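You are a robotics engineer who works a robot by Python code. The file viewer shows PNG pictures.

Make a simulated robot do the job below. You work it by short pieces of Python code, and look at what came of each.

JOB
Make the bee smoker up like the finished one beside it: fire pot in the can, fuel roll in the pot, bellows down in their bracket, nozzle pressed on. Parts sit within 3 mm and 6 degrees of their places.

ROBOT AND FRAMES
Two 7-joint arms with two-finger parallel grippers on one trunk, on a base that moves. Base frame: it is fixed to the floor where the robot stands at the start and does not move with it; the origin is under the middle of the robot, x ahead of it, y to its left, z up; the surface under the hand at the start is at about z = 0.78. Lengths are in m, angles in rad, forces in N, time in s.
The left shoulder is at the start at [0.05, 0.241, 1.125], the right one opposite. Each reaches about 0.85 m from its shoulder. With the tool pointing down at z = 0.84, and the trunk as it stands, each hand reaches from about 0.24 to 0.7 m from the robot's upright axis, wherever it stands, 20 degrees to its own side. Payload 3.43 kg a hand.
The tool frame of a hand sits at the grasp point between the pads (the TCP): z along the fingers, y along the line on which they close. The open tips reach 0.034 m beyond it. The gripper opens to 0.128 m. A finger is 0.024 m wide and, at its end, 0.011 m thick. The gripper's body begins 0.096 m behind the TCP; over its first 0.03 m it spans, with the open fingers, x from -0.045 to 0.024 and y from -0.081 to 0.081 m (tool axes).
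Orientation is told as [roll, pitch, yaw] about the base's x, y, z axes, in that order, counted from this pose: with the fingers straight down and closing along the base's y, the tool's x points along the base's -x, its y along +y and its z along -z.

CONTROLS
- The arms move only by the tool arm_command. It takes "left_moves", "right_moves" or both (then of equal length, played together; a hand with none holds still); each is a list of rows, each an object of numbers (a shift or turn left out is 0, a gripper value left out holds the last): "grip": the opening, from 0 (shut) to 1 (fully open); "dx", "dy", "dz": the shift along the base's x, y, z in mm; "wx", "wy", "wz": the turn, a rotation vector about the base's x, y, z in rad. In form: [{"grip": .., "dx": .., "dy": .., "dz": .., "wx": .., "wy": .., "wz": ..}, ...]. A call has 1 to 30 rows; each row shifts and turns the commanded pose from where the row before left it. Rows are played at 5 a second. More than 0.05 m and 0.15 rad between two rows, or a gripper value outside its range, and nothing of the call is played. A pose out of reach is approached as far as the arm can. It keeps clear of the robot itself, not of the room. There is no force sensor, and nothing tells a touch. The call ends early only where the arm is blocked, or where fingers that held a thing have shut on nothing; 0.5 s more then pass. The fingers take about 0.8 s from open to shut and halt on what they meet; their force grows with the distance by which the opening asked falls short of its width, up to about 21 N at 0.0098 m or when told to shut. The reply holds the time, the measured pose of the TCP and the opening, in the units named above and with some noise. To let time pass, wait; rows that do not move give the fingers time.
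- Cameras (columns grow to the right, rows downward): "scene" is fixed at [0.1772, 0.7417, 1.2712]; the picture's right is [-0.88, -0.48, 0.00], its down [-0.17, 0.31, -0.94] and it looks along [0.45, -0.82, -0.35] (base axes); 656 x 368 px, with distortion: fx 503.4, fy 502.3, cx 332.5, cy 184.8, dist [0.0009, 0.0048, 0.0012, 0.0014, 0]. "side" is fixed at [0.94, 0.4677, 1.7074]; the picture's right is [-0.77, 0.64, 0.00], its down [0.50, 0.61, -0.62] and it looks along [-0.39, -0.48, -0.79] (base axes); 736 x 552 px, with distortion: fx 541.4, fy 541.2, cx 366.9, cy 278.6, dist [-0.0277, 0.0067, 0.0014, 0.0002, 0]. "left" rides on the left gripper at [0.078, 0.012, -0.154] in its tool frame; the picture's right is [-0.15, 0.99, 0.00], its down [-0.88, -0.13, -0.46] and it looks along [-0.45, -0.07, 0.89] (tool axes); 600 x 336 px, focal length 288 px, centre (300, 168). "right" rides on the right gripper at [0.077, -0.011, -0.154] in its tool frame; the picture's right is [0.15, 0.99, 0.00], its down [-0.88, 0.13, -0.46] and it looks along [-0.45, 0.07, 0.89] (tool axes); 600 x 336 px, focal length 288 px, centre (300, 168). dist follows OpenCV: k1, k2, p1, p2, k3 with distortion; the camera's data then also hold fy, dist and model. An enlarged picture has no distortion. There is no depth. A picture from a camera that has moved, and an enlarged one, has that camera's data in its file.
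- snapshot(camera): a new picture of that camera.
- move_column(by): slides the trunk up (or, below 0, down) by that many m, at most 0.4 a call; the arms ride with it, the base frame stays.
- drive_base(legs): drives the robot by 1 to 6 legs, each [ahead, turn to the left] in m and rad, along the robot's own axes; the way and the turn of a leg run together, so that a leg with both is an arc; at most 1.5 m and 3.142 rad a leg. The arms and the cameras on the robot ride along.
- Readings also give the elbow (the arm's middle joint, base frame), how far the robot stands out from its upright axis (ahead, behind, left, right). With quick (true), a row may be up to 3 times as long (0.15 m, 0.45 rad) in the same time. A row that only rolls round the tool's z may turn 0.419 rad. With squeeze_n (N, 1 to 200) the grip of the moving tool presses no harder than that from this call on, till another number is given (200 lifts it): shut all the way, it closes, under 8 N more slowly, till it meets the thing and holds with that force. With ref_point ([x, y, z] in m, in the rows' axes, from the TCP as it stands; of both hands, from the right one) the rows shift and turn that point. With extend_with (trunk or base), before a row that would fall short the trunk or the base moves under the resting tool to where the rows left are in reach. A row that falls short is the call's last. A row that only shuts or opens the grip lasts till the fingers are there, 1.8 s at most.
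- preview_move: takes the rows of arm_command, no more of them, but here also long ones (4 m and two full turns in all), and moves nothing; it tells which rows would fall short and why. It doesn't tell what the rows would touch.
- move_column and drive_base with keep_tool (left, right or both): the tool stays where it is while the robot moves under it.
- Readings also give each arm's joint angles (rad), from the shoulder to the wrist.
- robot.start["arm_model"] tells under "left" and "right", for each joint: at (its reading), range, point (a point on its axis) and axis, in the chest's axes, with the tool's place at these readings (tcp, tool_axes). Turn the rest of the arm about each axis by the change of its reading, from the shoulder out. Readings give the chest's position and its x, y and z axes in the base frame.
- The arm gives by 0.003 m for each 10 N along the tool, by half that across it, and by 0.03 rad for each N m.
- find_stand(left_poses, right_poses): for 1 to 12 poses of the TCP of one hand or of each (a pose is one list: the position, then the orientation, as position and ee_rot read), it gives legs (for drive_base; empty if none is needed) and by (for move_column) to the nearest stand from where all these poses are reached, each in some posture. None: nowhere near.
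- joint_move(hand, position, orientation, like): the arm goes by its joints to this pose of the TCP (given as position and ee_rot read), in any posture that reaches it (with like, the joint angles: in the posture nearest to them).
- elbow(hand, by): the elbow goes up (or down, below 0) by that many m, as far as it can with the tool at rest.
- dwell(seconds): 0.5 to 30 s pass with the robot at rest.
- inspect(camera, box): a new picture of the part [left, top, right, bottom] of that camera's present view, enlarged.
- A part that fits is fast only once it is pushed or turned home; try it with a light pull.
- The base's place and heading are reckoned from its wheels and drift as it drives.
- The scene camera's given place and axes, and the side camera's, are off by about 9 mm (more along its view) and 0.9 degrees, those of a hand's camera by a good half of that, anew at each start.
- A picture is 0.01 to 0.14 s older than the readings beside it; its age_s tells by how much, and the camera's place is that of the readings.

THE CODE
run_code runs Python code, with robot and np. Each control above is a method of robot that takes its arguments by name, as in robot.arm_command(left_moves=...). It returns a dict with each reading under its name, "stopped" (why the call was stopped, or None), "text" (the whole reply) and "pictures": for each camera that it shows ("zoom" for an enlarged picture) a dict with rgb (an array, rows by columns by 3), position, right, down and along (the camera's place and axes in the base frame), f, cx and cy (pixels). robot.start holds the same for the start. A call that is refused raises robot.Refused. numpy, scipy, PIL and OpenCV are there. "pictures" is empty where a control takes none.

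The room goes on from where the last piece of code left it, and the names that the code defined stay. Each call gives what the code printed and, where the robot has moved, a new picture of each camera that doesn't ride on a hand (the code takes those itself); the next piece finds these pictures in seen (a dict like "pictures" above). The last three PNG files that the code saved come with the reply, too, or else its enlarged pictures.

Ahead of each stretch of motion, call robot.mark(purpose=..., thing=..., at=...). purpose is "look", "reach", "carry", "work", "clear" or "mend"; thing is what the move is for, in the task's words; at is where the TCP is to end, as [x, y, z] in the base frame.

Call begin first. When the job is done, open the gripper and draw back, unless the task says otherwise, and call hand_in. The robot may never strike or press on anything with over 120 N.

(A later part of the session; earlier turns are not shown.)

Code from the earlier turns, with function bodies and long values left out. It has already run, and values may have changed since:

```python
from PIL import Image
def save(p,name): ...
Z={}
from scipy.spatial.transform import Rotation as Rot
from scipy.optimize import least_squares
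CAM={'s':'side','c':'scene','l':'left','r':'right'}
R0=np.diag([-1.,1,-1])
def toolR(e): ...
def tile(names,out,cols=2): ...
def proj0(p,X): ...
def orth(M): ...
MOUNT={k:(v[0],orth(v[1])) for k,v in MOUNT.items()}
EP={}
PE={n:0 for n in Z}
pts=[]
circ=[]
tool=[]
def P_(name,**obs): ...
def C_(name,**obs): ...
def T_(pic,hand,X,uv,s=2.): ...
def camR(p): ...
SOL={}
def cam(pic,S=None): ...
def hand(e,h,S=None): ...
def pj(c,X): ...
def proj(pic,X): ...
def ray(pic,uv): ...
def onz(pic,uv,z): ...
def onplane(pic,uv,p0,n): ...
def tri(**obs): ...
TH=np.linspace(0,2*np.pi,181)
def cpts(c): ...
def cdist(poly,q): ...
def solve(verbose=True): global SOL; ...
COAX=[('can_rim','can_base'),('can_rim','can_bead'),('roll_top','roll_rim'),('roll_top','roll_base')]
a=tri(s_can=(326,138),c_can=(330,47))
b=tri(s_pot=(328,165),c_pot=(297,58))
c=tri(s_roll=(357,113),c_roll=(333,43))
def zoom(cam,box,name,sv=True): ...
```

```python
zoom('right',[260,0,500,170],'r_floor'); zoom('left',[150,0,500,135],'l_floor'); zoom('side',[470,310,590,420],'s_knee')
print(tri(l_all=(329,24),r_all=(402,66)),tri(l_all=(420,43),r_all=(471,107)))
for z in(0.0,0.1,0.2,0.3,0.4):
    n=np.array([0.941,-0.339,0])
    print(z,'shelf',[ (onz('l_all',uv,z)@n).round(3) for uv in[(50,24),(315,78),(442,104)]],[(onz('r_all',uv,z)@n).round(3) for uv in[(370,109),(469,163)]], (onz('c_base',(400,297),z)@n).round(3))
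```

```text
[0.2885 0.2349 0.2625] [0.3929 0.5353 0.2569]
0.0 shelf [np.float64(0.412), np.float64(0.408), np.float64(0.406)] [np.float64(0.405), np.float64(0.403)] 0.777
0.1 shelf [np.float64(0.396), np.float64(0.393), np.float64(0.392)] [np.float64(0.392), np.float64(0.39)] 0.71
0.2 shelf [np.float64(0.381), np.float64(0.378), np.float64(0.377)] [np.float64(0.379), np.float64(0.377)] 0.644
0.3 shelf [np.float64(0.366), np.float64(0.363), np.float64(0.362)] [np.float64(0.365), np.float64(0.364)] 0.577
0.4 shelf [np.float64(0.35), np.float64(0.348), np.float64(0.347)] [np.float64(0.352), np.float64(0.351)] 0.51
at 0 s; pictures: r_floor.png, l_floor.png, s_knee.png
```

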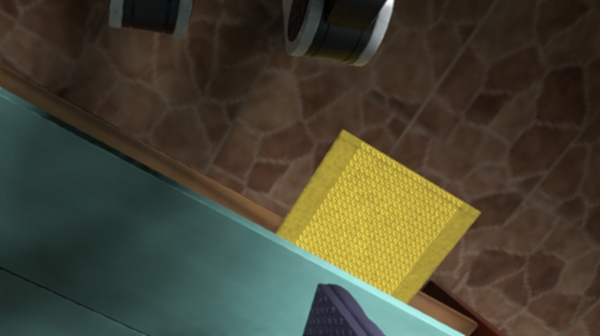

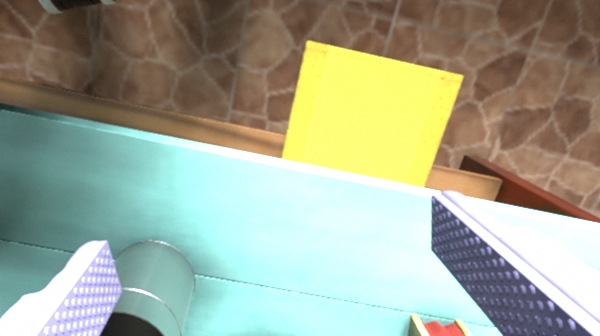

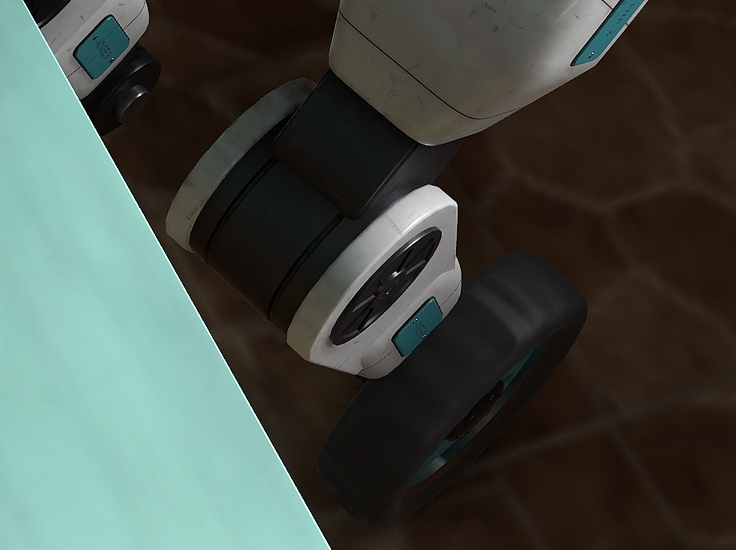

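```python
print('knee',tri(r_floor=(328,62),s_knee=(235,285)))
print('bolt',tri(s_base=(433,160),c_base=(560,254)),tri(s_base=(483,137),c_base=(588,294)))
C_('noz_rim',s_noz=[(568,255),(370,469),(228,403),(497,415),(525,150),(207,345)],c_noz=[(443,240),(300,320),(176,272),(400,290)])
C_('noz_base',s_noz=[(577,285),(380,489)],c_noz=[(449,275),(390,343)])
SOL['noz_rim']=np.array([.91,.1,.80,.051]);SOL['noz_base']=np.array([.91,.1,.784,.051]);COAX.append(('noz_rim','noz_base'))
zoom('side',[215,305,335,415],'s_m2',False)
C_('mnoz_rim',s_model=[(214,375),(528,335),(350,489),(390,234)],c_model=[(265,148),(342,128),(191,130)])
C_('m_bead',s_model=[(535,405),(395,549)],c_model=[(270,210),(196,190)])
SOL['mnoz_rim']=np.array([.78,-.01,.96,.051]);SOL['m_bead']=np.array([.78,-.01,.911,.05]);COAX.append(('mnoz_rim','m_bead'))
solve()
zoom('right',[296,182,336,228],'r_br'); zoom('side',[385,482,455,532],'s_rail'); zoom('scene',[110,292,170,345],'c_rail')
```

```text
knee [0.1901 0.1294 0.4135]
bolt [0.1452 0.1367 0.9551] [0.1158 0.1697 0.9683]
can_rim [ 0.51   -0.0207  0.9514  0.0488] [0.9 1.  1.2 0.2]
can_base [ 0.5101 -0.0208  0.7861  0.0499] [0.9 1.  1.9 0.3]
can_bead [ 0.51   -0.0207  0.9108  0.0501] [0.9 1.  1.3 0.3]
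pot_rim [0.654  0.1033 0.9437 0.0432] [1.4 1.1 1.3 0.3]
roll_rim [ 0.4486 -0.3079  0.922   0.0336] [1.1 1.8 1.8 0.3]
roll_base [ 0.4486 -0.308   0.7858  0.0343] [1.1 1.8 2.3 0.3]
cam_side [ 0.0007  0.0008  0.009   0.0117 -0.006  -0.0069] [2.8 2.3 3.4 2.4 2.5 2.2]
cam_scene [ 0.0037 -0.0085  0.0189 -0.0029  0.0024 -0.004 ] [2.2 2.3 2.6 3.  2.6 2.1]
cam_left [-0.005   0.0034  0.005   0.0095 -0.002   0.0001] [0.6 0.6 0.7 2.5 2.4 2.7]
cam_right [ 0.0014 -0.0026 -0.0006 -0.0035  0.0013  0.0072] [1.  0.8 0.7 3.7 4.3 3.8]
ep_0_left [-0.     -0.0004  0.0001 -0.0001  0.0002 -0.    ] [0.6 0.6 0.5 1.  1.  1. ]
ep_0_right [ 0.      0.0004 -0.0001  0.     -0.0001  0.    ] [0.6 0.6 0.5 1.  1.  1. ]
BN [0.7841 0.2669 0.8959] [2.2 1.7 2.1]
mF2 [ 0.8109 -0.1081  0.9646] [2.  2.4 2.5]
mF1 [ 0.7024 -0.0772  0.9654] [1.7 2.1 2.2]
stem [0.899  0.1244 0.8342] [2.5 1.8 2.3]
roll_top [ 0.4486 -0.308   0.9227] [1.1 1.8 1.8]
mstem [ 0.7716 -0.0407  0.9877] [1.9 2.2 2.3]
mtip [0.7878 0.016  1.0306] [1.9 1.9 2. ]
mB2 [ 0.7957 -0.1625  0.9595] [2.  2.7 2.6]
BWb [0.607  0.2904 0.7836] [2.1 1.6 2.5]
mB1 [ 0.687  -0.1315  0.9601] [1.7 2.3 2.3]
mknob [ 0.7647 -0.0642  1.0179] [1.8 2.2 2.1]
knob [0.8862 0.1491 0.8661] [2.4 1.8 2.1]
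BW [0.6061 0.29   0.897 ] [1.6 1.4 1.8]
FN [0.7897 0.2843 0.8966] [2.3 1.7 2.1]
FW [0.6224 0.3444 0.8963] [1.7 1.5 1.8]
noz_rim [0.9039 0.1136 0.8025 0.0516] [2.4 1.7 2.1 0.3]
noz_base [0.9039 0.1136 0.7831 0.0519] [2.4 1.7 2.2 0.4]
mnoz_rim [ 0.775  -0.0255  0.9548  0.0518] [1.8 1.6 1.6 0.4]
m_bead [ 0.775  -0.0255  0.9114  0.05  ] [1.8 1.6 1.8 0.6]
rms 0.6767917155570775 [(('s_roll', 'roll_rim', (np.float64(358.0), np.float64(186.0))), np.float64(-3.0)), (('c_roll', 'roll_rim', (np.float64(257.0), np.float64(42.0))), np.float64(3.1)), (('s_model', 'mnoz_rim', (np.float64(390.0), np.float64(234.0))), np.float64(-3.6))]
at 0 s; pictures: r_br.png, s_rail.png, c_rail.png
```

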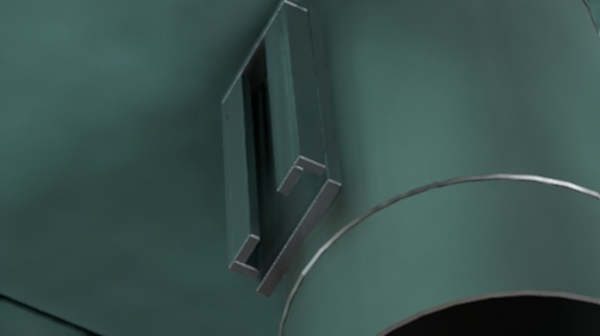

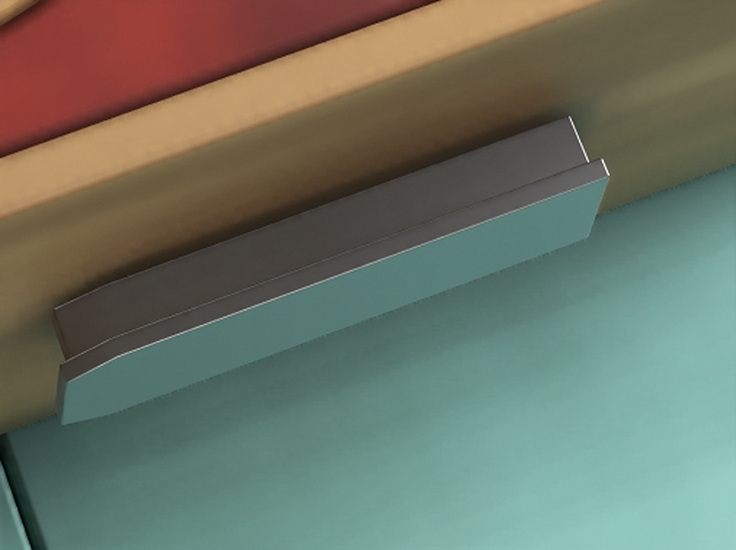

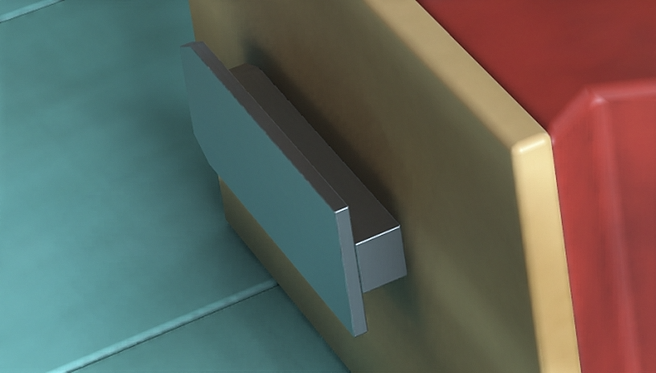

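```python
rp={k:tri(s_rail=a,c_rail=b) for k,(a,b) in dict(tuo=((609,176),(335,211)),tui=((603,159),(347,208)),tlo=((589,237),(353,337)),web=((570,117),(400,226)),puo=((68,382),(181,47)),plo=((63,425),(194,133)),tap=((118,357),(190,47))).items()}
FW,FN,BW,BN=[SOL[k] for k in('FW','FN','BW','BN')]
u=FN-FW;u[2]=0;print('len',np.linalg.norm(u));u/=np.linalg.norm(u);nF=np.array([-u[1],u[0],0]);print('heading',np.degrees(np.arctan2(u[1],u[0])))
MB=np.stack([u,nF,[0,0,1]],1)
for k,v in list(rp.items())+[('BW',BW),('BN',BN),('FN',FN)]: print(k,((v-FW)@MB*1000).round(1))
print('weblow',((onplane('c_rail',(406,275),rp['web'],u)-FW)@MB*1000).round(1))
for uv in[(614,201),(626,218),(538,61),(549,76),(144,370),(152,388),(125,320)]: print(uv,((onz('s_bel',uv,FW[2])-FW)@MB*1000).round(1))
cc=SOL['can_rim'][:2]
for z in(0.900,0.904,0.908):
    q=np.array([onz('r_br',uv,z) for uv in[(341,185),(330,180),(257,290),(268,295)]]); d=(q[2]+q[3]-q[0]-q[1])[:2]; m=(q[0]+q[3])[:2]/2-cc
    print(z,np.linalg.norm(d)/2,np.degrees(np.arctan2(d[1],d[0])),np.linalg.norm(m),np.degrees(np.arctan2(m[1],m[0])))
zoom('scene',[380,205,420,265],'c_br'); zoom('scene',[262,175,300,210],'c_mbr')
mc=SOL['m_bead'][:2]
for k in('mtip','mstem','mknob'): d=SOL[k][:2]-mc; print(k,np.linalg.norm(d),np.degrees(np.arctan2(d[1],d[0])),SOL[k][2])
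d=(SOL['mF1']+SOL['mF2'])[:2]/2-mc;print('mF',np.linalg.norm(d),np.degrees(np.arctan2(d[1],d[0])))
for k in('stem','knob'): d=SOL[k][:2]-SOL['noz_rim'][:2]; print(k,np.linalg.norm(d),np.degrees(np.arctan2(d[1],d[0])),SOL[k][2])
```

```text
len 0.17773843889656094
heading -19.757340662194515
tuo [ 62.7  16.2 -41.2]
tui [ 62.5  13.8 -41.4]
tlo [ 62.5  16.3 -70.3]
web [ 62.6   4.4 -50.2]
puo [145.9  15.9 -45.3]
plo [146.   16.1 -66.5]
tap [138.5  16.1 -41.5]
BW [  3.1 -56.7   0.8]
BN [178.4 -18.3  -0.4]
FN [177.7   0.    0.3]
weblow [ 62.6   4.7 -61.7]
(614, 201) [ 0.6 -3.2  0. ]
(626, 218) [-0.7  3.7  0. ]
(538, 61) [  3.6 -59.7   0. ]
(549, 76) [  2.3 -53.1   0. ]
(144, 370) [178.1  -3.4   0. ]
(152, 388) [177.4   3.1   0. ]
(125, 320) [178.8 -21.2  -0. ]
0.9 0.03622848992338903 -19.26178903295791 0.05053299389542713 -111.11974590097735
0.904 0.035873655325837875 -19.26178903295795 0.05230816403520413 -113.80582693348275
0.908 0.03551882072828683 -19.261789032957935 0.054190625323721035 -116.31048941723851
mtip 0.04345116106606771 72.75510696349455 1.030631834392178
mstem 0.015540426036382074 -102.5569173267053 0.9876652901282218
mknob 0.03996849610506499 -104.89791435080899 1.0179117577021344
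mF 0.06960012111415359 -105.26278603979986
stem 0.011865316640398329 114.50813284744508 0.8342140536257052
knob 0.039682216760821884 116.59745069141357 0.8660872339914852
at 0 s; pictures: c_br.png, c_mbr.png
```

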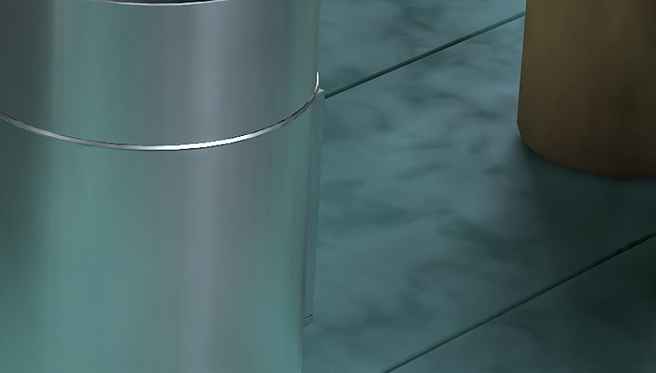

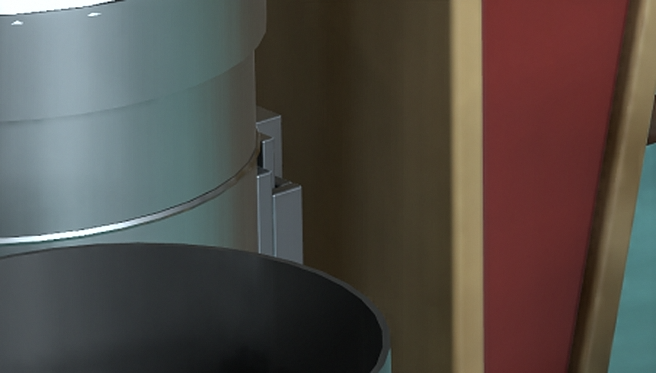

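```python
print(tri(r_br=(301,157),c_br=(324,125)),tri(r_br=(330,180),c_br=(324,93)),tri(r_br=(286,1),c_br=(312,322)))
az=np.radians(-109.3); er=np.array([np.cos(az),np.sin(az),0]); et=np.array([-er[1],er[0],0]); C0=np.r_[cc,0]
def rt(p): return np.array([(p-C0)@er,(p-C0)@et,p[2]])*1000
for uv in[(341,185),(330,180),(257,290),(268,295)]: print(uv,rt(onz('r_br',uv,0.8973)).round(1))
for uv in[(326,166),(301,157),(229,267),(258,276),(278,190),(287,194),(251,234),(260,238),(303,168),(245,264)]: print(uv,rt(onz('r_br',uv,0.8895)).round(1))
print(rt(onplane('r_br',(286,1),C0+er*0.0585,er)))
AM=robot.start['arm_model']
def fk(h,q,allp=False):
    m=AM[h]; R=np.eye(3); t=np.zeros(3); ps=[]
    for i in range(7):
        a=np.array(m['axis'][i]);a/=np.linalg.norm(a);p=np.array(m['point'][i]); ps.append(R@p+t)
        Ri=Rot.from_rotvec(a*(q[i]-m['at'][i])).as_matrix()
        t=t+R@(p-Ri@p); R=R@Ri
    P=R@np.array(m['tcp'])+t; Rt=R@np.array(m['tool_axes']).T
    return (P,Rt,ps) if allp else (P,Rt)
def Rz(a): return Rot.from_euler('z',a,degrees=True).as_matrix()
def Ry(a): return Rot.from_euler('y',a,degrees=True).as_matrix()
def Rx(a): return Rot.from_euler('x',a,degrees=True).as_matrix()
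def ik(h,P,R,base,q0=None,w=0.002):
    m=AM[h]; rg=np.array(m['range']); Rb=Rz(base[3]); Pl=Rb.T@(np.array(P)-np.array(base[:3])); Rl=Rb.T@R
    q0=np.clip(np.array(m['at'] if q0 is None else q0),rg[:,0]+.051,rg[:,1]-.051)
    def f(q):
        p,r=fk(h,q); return np.r_[p-Pl,0.2*Rot.from_matrix(r@Rl.T).as_rotvec(),w*(q-q0)]
    o=least_squares(f,q0,bounds=(rg[:,0]+.05,rg[:,1]-.05),max_nfev=60)
    return o.x,np.linalg.norm(o.fun[:6]),Rb@fk(h,o.x,True)[2][3]+np.array(base[:3])
def eul(R): return Rot.from_matrix(R@R0).as_euler('xyz')
def pose(P,R): return [float(v) for v in np.r_[P,eul(R)]]
LP={'pot':([.654,.103,.955],Rz(-20)@R0),'potup':([.654,.103,1.14],Rz(-20)@R0),'canup':([.51,-.021,1.14],Rz(-20)@R0),'can':([.51,-.021,.955],Rz(-20)@R0),
'bel':([.625,.312,.84],Rz(-20)@Ry(-60)@R0),'belup':([.477,-.114,1.05],Rz(-20)@Ry(30)@R0),'belin':([.477,-.114,.955],Rz(-20)@Ry(30)@R0),
'noz':([.904,.114,.822],Rz(26)@R0),'nozon':([.51,-.021,.975],Rz(160)@R0)}
print(robot.find_stand(left_poses=[pose(*v) for v in LP.values()],right_poses=[pose([.449,-.308,.94],Rz(0)@R0),pose([.51,-.021,1.14],R0)]))
print(robot.find_stand(left_poses=[pose(*v) for k,v in LP.items() if k!='noz'],right_poses=[pose([.449,-.308,.94],Rz(0)@R0),pose([.51,-.021,1.14],R0)]))
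```

```text
[ 0.4755 -0.0702  0.8835] [ 0.4733 -0.0643  0.8961] [ 0.474  -0.0709  0.8162]
(341, 185) [ 49.4 -18.2 897.3]
(330, 180) [ 52.5 -18.2 897.3]
(257, 290) [ 52.5  18.2 897.3]
(268, 295) [ 49.4  18.3 897.3]
(326, 166) [ 52.2 -16.8 889.5]
(301, 157) [ 58.8 -16.4 889.5]
(229, 267) [ 58.8  20.4 889.5]
(258, 276) [ 51.2  19.5 889.5]
(278, 190) [ 59.1  -5.4 889.5]
(287, 194) [ 56.6  -5.4 889.5]
(251, 234) [ 58.7   9.1 889.5]
(260, 238) [ 56.2   9.1 889.5]
(303, 168) [ 56.8 -13.8 889.5]
(245, 264) [ 55.8  17.8 889.5]
[ 58.5    -16.0706 814.6675]
{'stopped': None, 'text': 'legs: None\nby: None', 'legs': None, 'by': None, 'pictures': {}}
{'stopped': None, 'text': 'legs: [[0.075, 0.0], [0.0, -0.262]]\nby: 0.1', 'legs': [[0.075, 0.0], [0.0, -0.262]], 'by': 0.1, 'pictures': {}}
at 0 s; pictures: scene, side
```

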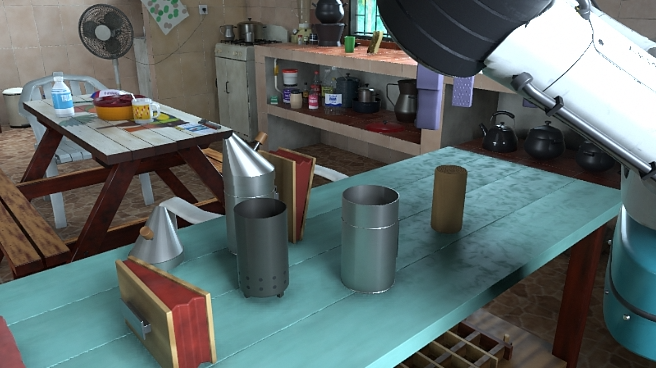

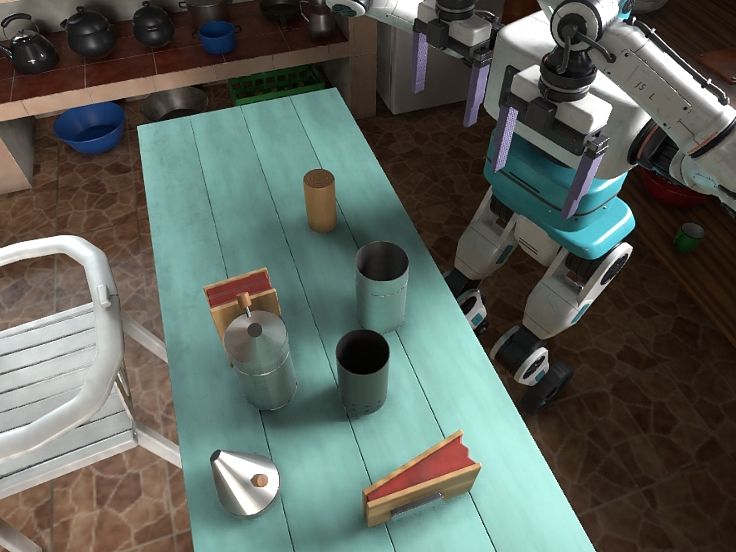

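```python
from scipy.spatial.transform import Slerp
def chain(h,poses,base,q=None,n=5,pr=True):
    q=np.array(AM[h]['at'] if q is None else q); Rb=Rz(base[3]); p,R=fk(h,q); p=Rb@p+np.array(base[:3]); R=Rb@R
    for name,P2,R2 in poses:
        P2=np.array(P2); rv=Rot.from_matrix(R2@R.T).as_rotvec(); worst=0
        for s in np.linspace(0,1,n+1)[1:]:
            q,e,el=ik(h,p+(P2-p)*s,Rot.from_rotvec(rv*s).as_matrix()@R,base,q); worst=max(worst,e)
        p,R=P2,R2
        if pr: print(' ',name,q.round(2),round(e*1000),round(worst*1000),el.round(2))
    return q
base=[.146,-.043,1.125,-20]
for bz in(1.125,1.19):
  base[2]=bz;print(bz)
  q=chain('left',[('pot',[.654,.103,.955],Rz(-20)@R0),('potup',[.654,.103,1.14],Rz(-20)@R0),('canup',[.51,-.021,1.14],Rz(-20)@R0),('can',[.51,-.021,.955],Rz(-20)@R0),
   ('prebel',[.57,.33,.90],Rz(-20)@Ry(-55)@R0),('bel',[.625,.312,.85],Rz(-20)@Ry(-55)@R0),('belv',[.6,.31,1.0],Rz(-20)@Ry(35)@R0),('belhi',[.55,.1,1.16],Rz(-20)@Ry(35)@R0),('belhi2',[.477,-.114,1.16],Rz(-20)@Ry(35)@R0),('belin',[.477,-.114,.955],Rz(-20)@Ry(35)@R0)],base)
  for tau in(20,30,40):
   for flip in(0,180):
    F=Rz(flip);print(tau,flip)
    chain('left',[('mid',[.7,.1,1.1],Rz(-10-flip/2)@R0),('noz',[.904-.025*np.sin(np.radians(tau)),.114,.822],Rz(-10)@Ry(-tau)@R0@F),('nozup',[.65,.11,1.0],Rz(40)@Ry(-tau)@R0@F),('nozon',[.51,-.021,.975],Rz(125)@Ry(-tau)@R0@F)],base,q)
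```

```text
1.125
  pot [ 1.76  1.11 -1.59  1.89  1.7  -1.69  0.79] 0 0 [0.51 0.37 1.15]
  potup [ 2.28  0.92 -1.74  1.58  2.01 -1.96  0.71] 0 0 [0.5  0.33 1.25]
  canup [ 2.37  0.67 -1.66  1.88  2.29 -1.76  1.26] 0 0 [0.5  0.27 1.31]
  can [ 2.09  0.73 -1.88  2.22  1.9  -1.38  1.4 ] 0 0 [0.54 0.27 1.24]
  prebel [ 1.37  2.52 -1.91  2.35  1.93 -0.21 -0.65] 0 51 [0.12 0.43 1.17]
  bel [ 1.02  2.12 -1.85  2.23  2.07  0.2  -0.66] 0 0 [0.25 0.47 1.2 ]
  belv [-0.49  2.52 -0.18  1.53  2.5  -1.62 -0.17] 0 0 [0.46 0.29 1.34]
  belhi [-0.43  2.52  0.61  1.59  2.71 -1.96  0.56] 23 23 [0.45 0.29 1.35]
  belhi2 [-1.05  2.52  1.57  1.67  2.64 -1.74  1.33] 80 80 [0.55 0.24 1.26]
  belin [-1.1   2.52  1.15  1.92  2.43 -1.31  1.11] 74 74 [0.56 0.24 1.24]
20 0
  mid [-0.78  2.3   1.07  1.47  2.05 -1.75  0.72] 0 0 [0.5  0.32 1.27]
  noz [-1.1   2.52  0.36  1.29  2.14 -0.51  0.48] 31 31 [0.56 0.25 1.22]
  nozup [-0.41  2.52  0.44  2.07  1.93 -1.18  1.94] 0 0 [0.45 0.29 1.35]
  nozon [-0.59  2.52  0.56  1.99  2.57 -1.21  2.95] 103 103 [0.48 0.27 1.33]
20 180
  mid [-0.95  2.26  1.33  1.47  1.94 -1.86 -0.8 ] 0 0 [0.52 0.32 1.24]
  noz [-1.1   2.52  0.36  1.29  2.14 -0.51 -2.67] 31 31 [0.56 0.25 1.22]
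  nozup [-0.41  2.52  0.44  2.07  1.93 -1.18 -1.2 ] 0 0 [0.45 0.29 1.35]
  nozon [-1.1   2.52  1.29  1.98  2.13 -1.63  0.67] 20 20 [0.55 0.24 1.24]
30 0
  mid [-0.78  2.3   1.07  1.47  2.05 -1.75  0.72] 0 0 [0.5  0.32 1.27]
  noz [-1.1   2.52  0.33  1.38  1.8  -0.36  0.81] 14 14 [0.56 0.25 1.22]
  nozup [-0.49  2.52  0.56  2.16  1.72 -1.3   2.16] 0 0 [0.46 0.28 1.34]
  nozon [-0.71  2.52  0.65  1.9   2.54 -1.37  2.95] 119 119 [0.5  0.27 1.31]
30 180
  mid [-0.95  2.26  1.33  1.47  1.94 -1.86 -0.8 ] 0 0 [0.52 0.32 1.24]
  noz [-1.1   2.52  0.33  1.38  1.8  -0.36 -2.33] 14 14 [0.56 0.25 1.22]
  nozup [-0.49  2.52  0.56  2.16  1.72 -1.3  -0.98] 0 0 [0.46 0.28 1.34]
  nozon [-1.1   2.52  1.25  1.93  2.2  -1.68  0.62] 42 42 [0.55 0.24 1.24]
40 0
  mid [-0.78  2.3   1.07  1.47  2.05 -1.75  0.72] 0 0 [0.5  0.32 1.27]
  noz [-1.1   2.52  0.28  1.49  0.96 -0.28  1.66] 5 5 [0.56 0.25 1.22]
  nozup [-0.62  2.52  0.69  2.23  1.54 -1.48  2.34] 0 0 [0.49 0.27 1.33]
  nozon [-0.82  2.52  0.73  1.82  2.51 -1.52  2.95] 135 135 [0.52 0.26 1.29]
40 180
  mid [-0.95  2.26  1.33  1.47  1.94 -1.86 -0.8 ] 0 0 [0.52 0.32 1.24]
  noz [-1.1   2.52  0.28  1.49  0.95 -0.28 -1.48] 5 5 [0.56 0.25 1.22]
  nozup [-0.62  2.52  0.69  2.23  1.54 -1.48 -0.8 ] 0 0 [0.49 0.27 1.33]
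  nozon [-1.1   2.52  1.2   1.89  2.27 -1.74  0.59] 65 65 [0.56 0.24 1.24]
1.19
  pot [ 1.65  1.12 -1.66  1.92  1.6  -1.54  0.8 ] 0 0 [0.51 0.37 1.2 ]
  potup [ 1.97  1.01 -1.49  1.73  1.86 -1.94  0.78] 0 0 [0.52 0.35 1.26]
  canup [ 2.05  0.72 -1.45  2.04  2.1  -1.78  1.4 ] 0 0 [0.55 0.27 1.3 ]
  can [ 1.71  0.76 -1.72  2.25  1.62 -1.47  1.48] 0 0 [0.57 0.27 1.22]
  prebel [ 1.35  2.36 -2.15  2.25  0.83  0.05  0.35] 0 45 [0.16 0.45 1.22]
  bel [ 1.79  2.24 -2.42  2.1   0.75 -0.13  0.33] 0 0 [0.2  0.46 1.14]
  belv [ 2.26  1.23 -2.45  1.56  1.92 -1.96  0.22] 0 0 [0.47 0.4  1.25]
  belhi [ 2.48  0.71 -2.36  1.63  2.58 -1.96  0.67] 0 0 [0.49 0.29 1.37]
  belhi2 [ 2.27  0.2  -2.06  1.41  2.81 -1.78  0.99] 0 0 [0.52 0.13 1.38]
  belin [ 1.96  0.16 -2.23  1.54  2.59 -1.36  0.91] 0 0 [0.56 0.1  1.29]
20 0
  mid [ 2.5   0.78 -2.46  1.6   2.18 -1.44  0.66] 0 0 [0.49 0.31 1.36]
  noz [ 1.65  0.61 -2.42  0.95  2.   -0.67  0.42] 0 0 [0.58 0.23 1.2 ]
  nozup [ 2.42  0.82 -2.49  2.12  1.62 -1.29  2.12] 0 0 [0.5  0.32 1.35]
  nozon [ 2.28  0.24 -2.52  1.74  2.62 -1.27  2.95] 83 83 [0.52 0.14 1.37]
20 180
  mid [ 2.3   0.9  -2.13  1.6   2.   -1.6  -0.81] 0 0 [0.51 0.33 1.32]
  noz [ 1.53  0.68 -2.1   0.95  1.72 -0.79 -2.67] 0 0 [0.57 0.25 1.17]
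  nozup [ 2.16  0.97 -2.15  2.12  1.5  -1.52 -1.02] 0 0 [0.51 0.34 1.28]
  nozon [ 2.03  0.46 -2.08  1.94  2.1  -1.45  0.64] 0 0 [0.56 0.19 1.31]
30 0
  mid [ 2.5   0.78 -2.46  1.6   2.18 -1.44  0.66] 0 0 [0.49 0.31 1.36]
  noz [ 1.73  0.68 -2.51  1.19  1.58 -0.44  0.86] 0 0 [0.57 0.26 1.21]
  nozup [ 2.34  0.76 -2.42  2.19  1.46 -1.41  2.31] 0 0 [0.51 0.3  1.34]
  nozon [ 2.2   0.14 -2.52  1.61  2.63 -1.42  2.95] 81 81 [0.53 0.11 1.36]
30 180
  mid [ 2.3   0.9  -2.13  1.6   2.   -1.6  -0.81] 0 0 [0.51 0.33 1.32]
  noz [ 1.62  0.76 -2.28  1.2   1.43 -0.55 -2.3 ] 0 0 [0.57 0.28 1.19]
  nozup [ 2.13  0.89 -2.16  2.2   1.37 -1.6  -0.86] 0 0 [0.53 0.32 1.29]
  nozon [ 1.94  0.38 -2.05  1.78  2.16 -1.61  0.6 ] 0 0 [0.57 0.16 1.29]
40 0
  mid [ 2.5   0.78 -2.46  1.6   2.18 -1.44  0.66] 0 0 [0.49 0.31 1.36]
  noz [ 1.64  0.81 -2.36  1.36  0.84 -0.46  1.42] 0 0 [0.56 0.29 1.19]
  nozup [ 2.03  0.81 -2.12  2.24  1.23 -1.74  2.41] 0 0 [0.54 0.3  1.28]
  nozon [ 2.11  0.05 -2.52  1.48  2.63 -1.59  2.95] 79 79 [0.53 0.08 1.34]
40 180
  mid [ 2.3   0.9  -2.13  1.6   2.   -1.6  -0.81] 0 0 [0.51 0.33 1.32]
  noz [ 1.66  0.8  -2.39  1.36  0.84 -0.45 -1.7 ] 0 0 [0.56 0.29 1.2 ]
  nozup [ 2.06  0.8  -2.15  2.24  1.24 -1.72 -0.72] 0 0 [0.54 0.29 1.29]
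  nozon [ 1.81  0.31 -1.99  1.62  2.19 -1.81  0.59] 0 0 [0.58 0.14 1.25]
at 0 s; pictures: none, as the robot has not moved
```

```python
for uv in[(485,410),(560,300),(520,255)]: print(uv,onplane('s_knee',uv,[0,0,0],np.array([1.,0,0])))
print(onz('s_knee',(485,410),0.1),onz('s_knee',(390,283),0.40))
base=[.157,-.028,1.19,-20]
for tb in (50,):
  q=chain('left',[('pot',[.654,.103,.955],Rz(-20)@R0),('potup',[.654,.103,1.14],Rz(-20)@R0),('canup',[.51,-.021,1.14],Rz(-20)@R0),('can',[.51,-.021,.955],Rz(-20)@R0),
   ('prebel',[.59,.325,.93],Rz(-20)@Ry(-tb)@R0),('bel',[.613,.318,.84],Rz(-20)@Ry(-tb)@R0),('belv',[.65,.30,1.0],Rz(-20)@Ry(90-tb)@R0),('belhi',[.55,.1,1.16],Rz(-20)@Ry(90-tb)@R0),('belhi2',[.477,-.114,1.16],Rz(-20)@Ry(90-tb)@R0),('belin',[.477,-.114,.965],Rz(-20)@Ry(90-tb)@R0)],base)
  for psi,tau in((-64,20),(-64,30),(-45,20),(-45,25),(-45,30)):
    print(psi,tau); R=Rz(psi)@Ry(-tau)@R0; R2=Rz(135)@R
    chain('left',[('mid',[.7,.1,1.15],Rz(-40)@R0),('noz',np.array([.904,.114,.791])-R[:,2]*.034,R),('nozup',[.65,.11,1.0],Rz(60)@R),('nozon',np.array([.51,-.021,.943])-R2[:,2]*.034,R2)],base,q)
chain('right',[('roll',[.449,-.308,.948],Rz(-20)@R0),('up',[.449,-.308,1.13],Rz(-20)@R0),('canup',[.51,-.021,1.13],Rz(-20)@R0),('can',[.51,-.021,.987],Rz(-20)@R0)],base)
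```

```text
(485, 410) [0.     0.2236 0.178 ]
(560, 300) [0.     0.229  0.3232]
(520, 255) [0.     0.1972 0.3318]
[-0.048   0.2112  0.1   ] [0.1162 0.177  0.4   ]
  pot [ 1.65  1.09 -1.67  1.95  1.6  -1.54  0.86] 0 0 [0.53 0.38 1.2 ]
  potup [ 1.97  0.99 -1.49  1.76  1.88 -1.93  0.84] 0 0 [0.53 0.35 1.26]
  canup [ 2.05  0.66 -1.45  2.04  2.1  -1.76  1.45] 0 0 [0.56 0.27 1.31]
  can [ 1.72  0.7  -1.72  2.24  1.63 -1.45  1.53] 0 0 [0.58 0.27 1.22]
  prebel [ 1.36  2.38 -1.97  2.37  1.16 -0.22  0.13] 0 47 [0.17 0.47 1.23]
  bel [ 1.82  2.31 -2.43  2.17  0.85 -0.27  0.19] 0 0 [0.19 0.47 1.13]
  belv [ 2.08  1.   -2.42  1.3   2.04 -1.96  0.13] 0 0 [0.53 0.36 1.26]
  belhi [ 2.47  0.62 -2.42  1.6   2.67 -1.96  0.64] 0 0 [0.51 0.28 1.38]
  belhi2 [ 2.17  0.17 -1.97  1.33  2.81 -1.84  1.07] 0 0 [0.54 0.12 1.36]
  belin [ 1.87  0.14 -2.14  1.45  2.59 -1.48  0.96] 0 0 [0.58 0.1  1.27]
-64 20
  mid [ 2.39  0.82 -2.14  1.55  2.09 -1.67  0.24] 0 0 [0.51 0.33 1.35]
  noz [ 1.42  0.64 -1.94  0.59  2.2  -1.   -0.99] 0 0 [0.58 0.25 1.14]
  nozup [ 2.17  1.18 -2.12  2.28  1.4  -1.36  1.36] 0 0 [0.49 0.4  1.26]
  nozon [ 2.43  0.01 -2.36  2.06  2.25 -1.04  2.95] 0 0 [0.48 0.1  1.42]
-64 30
  mid [ 2.39  0.82 -2.14  1.55  2.09 -1.67  0.24] 0 0 [0.51 0.33 1.35]
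  noz [ 1.36  0.77 -1.85  0.72  2.31 -0.87 -1.11] 0 0 [0.57 0.29 1.14]
  nozup [ 1.96  1.25 -1.93  2.42  1.14 -1.42  1.48] 0 0 [0.49 0.41 1.23]
  nozon [ 2.42 -0.18 -2.37  1.95  2.33 -1.16  2.95] 0 0 [0.46 0.04 1.41]
-45 20
  mid [ 2.39  0.82 -2.14  1.55  2.09 -1.67  0.24] 0 0 [0.51 0.33 1.35]
  noz [ 1.5   0.72 -2.06  0.86  2.06 -0.82 -0.44] 0 0 [0.58 0.28 1.16]
  nozup [ 2.24  1.04 -2.21  2.24  1.44 -1.39  1.75] 0 0 [0.51 0.38 1.29]
  nozon [ 2.51 -0.11 -2.52  1.97  2.57 -0.98  2.95] 2 2 [0.45 0.07 1.43]
-45 25
  mid [ 2.39  0.82 -2.14  1.55  2.09 -1.67  0.24] 0 0 [0.51 0.33 1.35]
  noz [ 1.5   0.8  -2.05  0.97  2.05 -0.7  -0.45] 0 0 [0.57 0.3  1.16]
  nozup [ 2.12  1.06 -2.09  2.3   1.31 -1.48  1.83] 0 0 [0.51 0.38 1.27]
  nozon [ 2.48 -0.18 -2.52  1.9   2.59 -1.07  2.95] 2 2 [0.45 0.05 1.42]
-45 30
  mid [ 2.39  0.82 -2.14  1.55  2.09 -1.67  0.24] 0 0 [0.51 0.33 1.35]
  noz [ 1.48  0.86 -2.02  1.05  2.05 -0.6  -0.47] 0 0 [0.56 0.32 1.16]
  nozup [ 1.95  1.08 -1.93  2.36  1.18 -1.59  1.88] 0 0 [0.52 0.38 1.24]
  nozon [ 2.43 -0.24 -2.52  1.82  2.6  -1.16  2.95] 3 3 [0.45 0.03 1.41]
  roll [ 1.47  0.8  -1.48  2.13 -1.62  1.62 -1.81] 0 0 [ 0.27 -0.55  1.17]
  up [ 1.81  0.72 -1.26  1.96 -1.2   1.93 -1.8 ] 0 0 [ 0.28 -0.53  1.25]
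  canup [ 1.93 -0.18 -1.35  1.39 -1.24  1.77 -1.5 ] 0 0 [ 0.41 -0.3   1.3 ]
  can [ 1.7  -0.16 -1.58  1.55 -1.44  1.54 -1.43] 0 0 [ 0.43 -0.31  1.23]
at 0 s; pictures: none, as the robot has not moved
```

```python
robot.mark(purpose='reach',thing='fire pot',at=[0.654,0.103,0.95])
r=robot.move_column(by=0.065); print(r['stopped'])
r=robot.drive_base(legs=[[0.16,-0.35]]); print(r['text']); LAST=r
```

```text
None
clock: 6.2
left_position: [0.4541, 0.0575, 1.2378]
left_ee_rot: [0.001, 0.0, -0.196]
left_opening: 0.1282
left_joint angles: [2.164, 0.588, -1.353, 1.742, 2.199, -1.977, 1.344]
left_elbow: [0.4302, 0.3288, 1.346]
right_position: [0.3329, -0.1917, 1.2204]
right_ee_rot: [0.001, 0.0, -0.196]
right_opening: 0.1279
right_joint angles: [2.021, 0.585, -1.087, 1.993, -0.859, 2.011, -1.468]
right_elbow: [0.2936, -0.4528, 1.3153]
trunk travel left (down, up): [-0.362, 0.039]
robot x, y, heading: [0.0886, -0.0088, -0.201]
stands out: [0.392, 0.28, 0.462, 0.466]
chest position: [0.0885, -0.009, 1.1912]
chest axes: [[0.9808, -0.1952, 0.0], [0.1952, 0.9808, 0.0], [0.0, 0.0, 1.0]]
stopped in leg 1: the robot was blocked (the scanner: something stands in the base's way); the commanded pose is now the measured one
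at 6 s; pictures: scene, side
```

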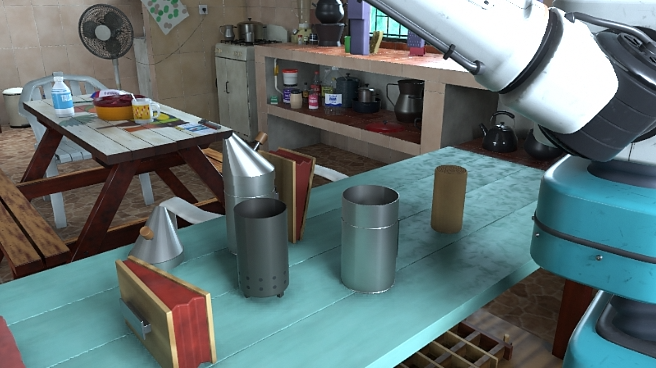

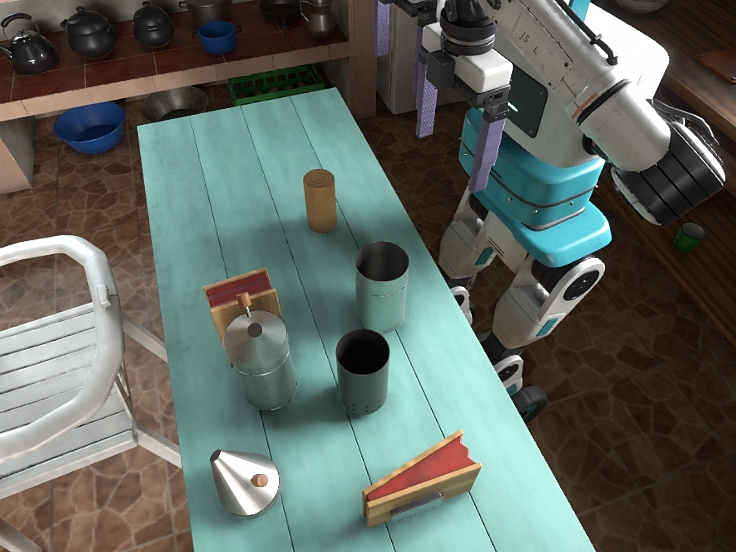

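```python
def epoch(r):
    global LAST
    LAST=r; e=max(EP)+1; EP[e]={}
    for h in('left','right'):
        P=np.array(r[h+'_position']);R=toolR(r[h+'_ee_rot'])
        p=robot.snapshot(camera=h)['pictures'][h]; R2=camR(p)@MOUNT[h][1].T; P2=p['position']-R2@MOUNT[h][0]
        print(h,'reading vs camera place',((P2-P)*1000).round(1),(Rot.from_matrix(R2@R.T).as_rotvec()*1000).round(1))
        EP[e][h]=((P+P2)/2,orth(R+R2))
    return e
epoch(r)
for c in('left','right'):
    z=zoom(c,[0,0,600,336],c[0]+'_1',False); Image.fromarray(z['rgb']).resize((1200,672),Image.LANCZOS).save(c+'.png')
zoom('side',[420,220,620,440],'s_legs')
```

```text
left reading vs camera place [ 0.9 -0.5 -0.9] [0.1 1.3 0.3]
right reading vs camera place [-0.7 -0.2 -0.5] [ 1.3  1.8 -2.1]
at 6 s; pictures: left.png, right.png, s_legs.png
```

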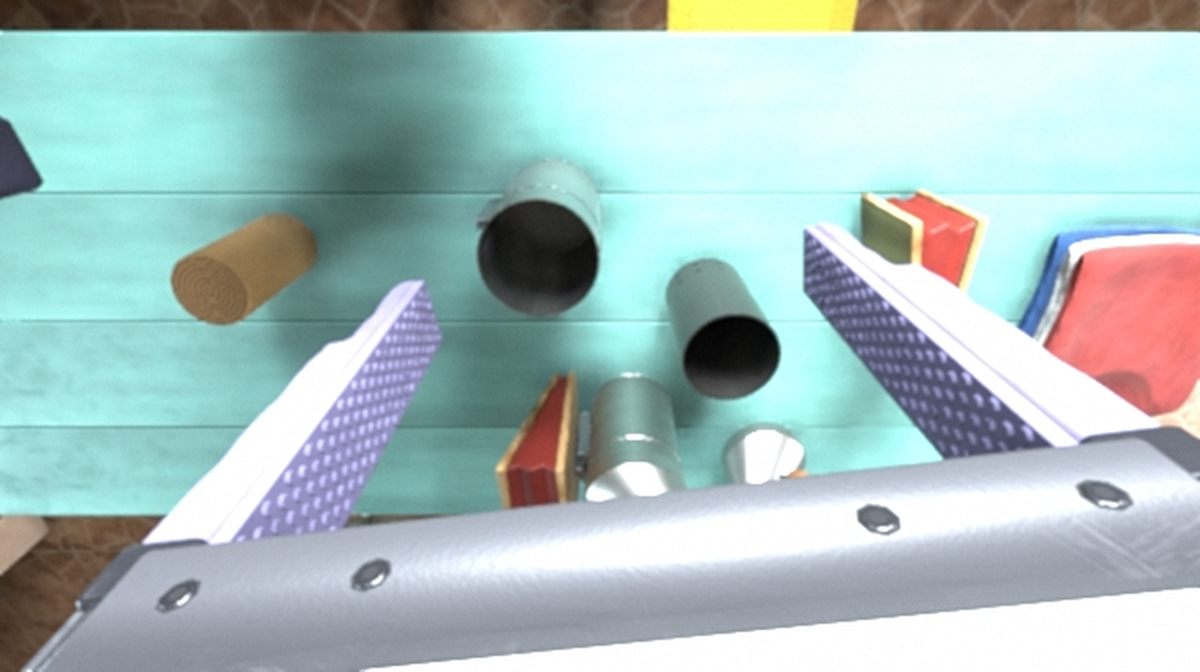

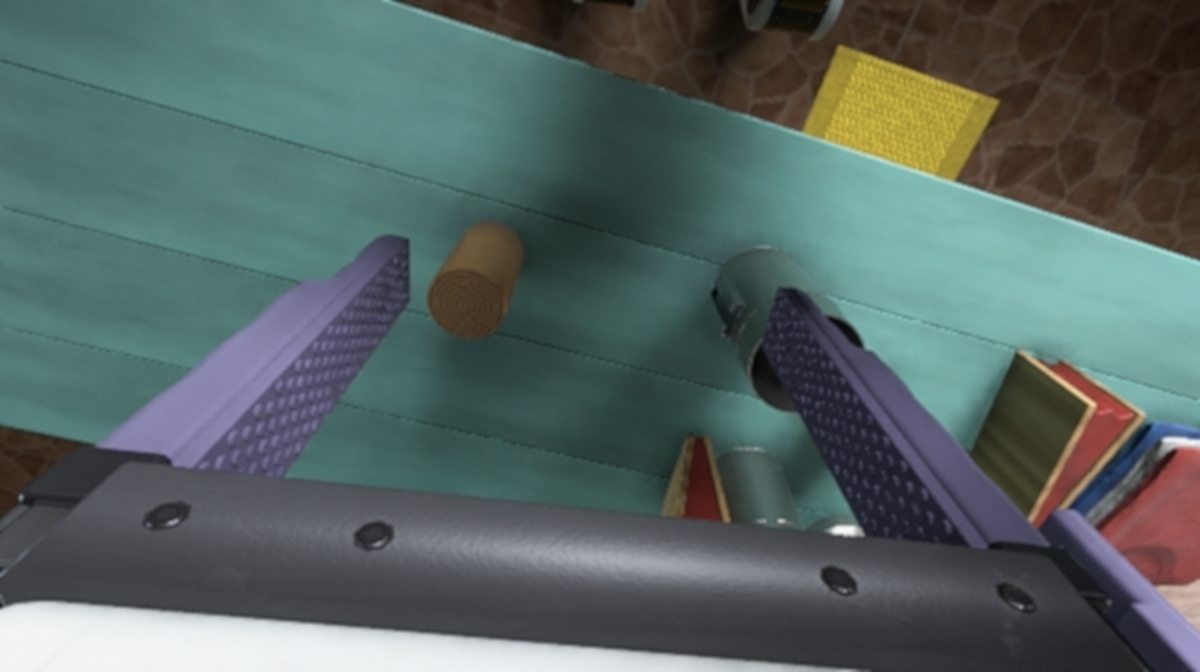

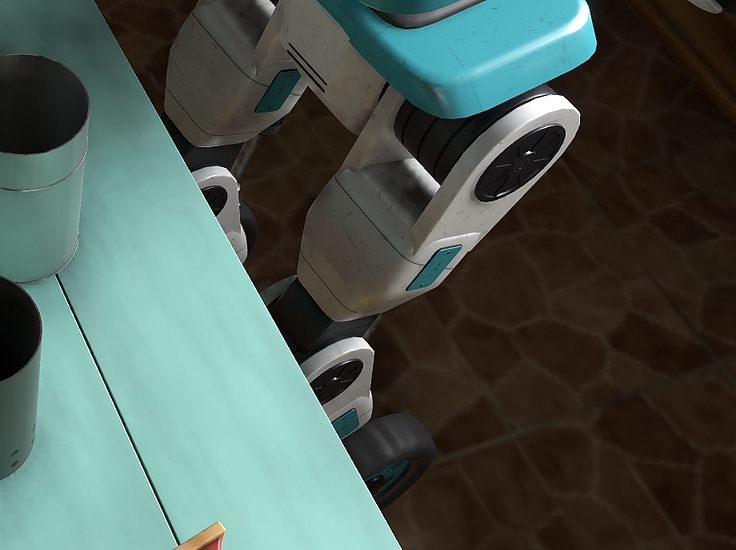

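```python
def zat(cam_,X,w,name,sv=False):
    # enlarged picture round a point, w px wide
    k=cam_[0] if cam_!='scene' else 'c'
    W,H={'side':(736,552),'scene':(656,368),'left':(600,336),'right':(600,336)}[cam_]
    Z[k+'_tmp']=robot.snapshot(camera=cam_)['pictures'][cam_]; PE[k+'_tmp']=max(EP)
    uv=proj(k+'_tmp',np.array(X)); h=w*H/W
    x0=np.clip(uv[0]-w/2,0,W-w); y0=np.clip(uv[1]-h/2,0,H-h)
    return zoom(cam_,[x0,y0,x0+w,y0+h],name,sv)
zat('left',SOL['can_rim'][:3],130,'l_can1');zat('left',SOL['pot_rim'][:3],100,'l_pot1');zat('left',SOL['roll_top'],100,'l_roll1');zat('left',[.61,.32,.86],100,'l_bel1')
tile(['l_can1','l_pot1','l_roll1','l_bel1'],'t1.png')
zat('right',[.449,-.308,.87],120,'r_roll1');zat('right',[.61,.30,.85],100,'r_bel1');zat('right',[.49,-.07,.87],100,'r_can1');zat('left',[.73,-.08,.89],140,'l_m1')
tile(['r_roll1','r_bel1','r_can1','l_m1'],'t2.png')
zat('side',hand(1,'left')[0]-[0,0,.03],130,'s_lh1',True)
```

```text
at 6 s; pictures: t1.png, t2.png, s_lh1.png
```

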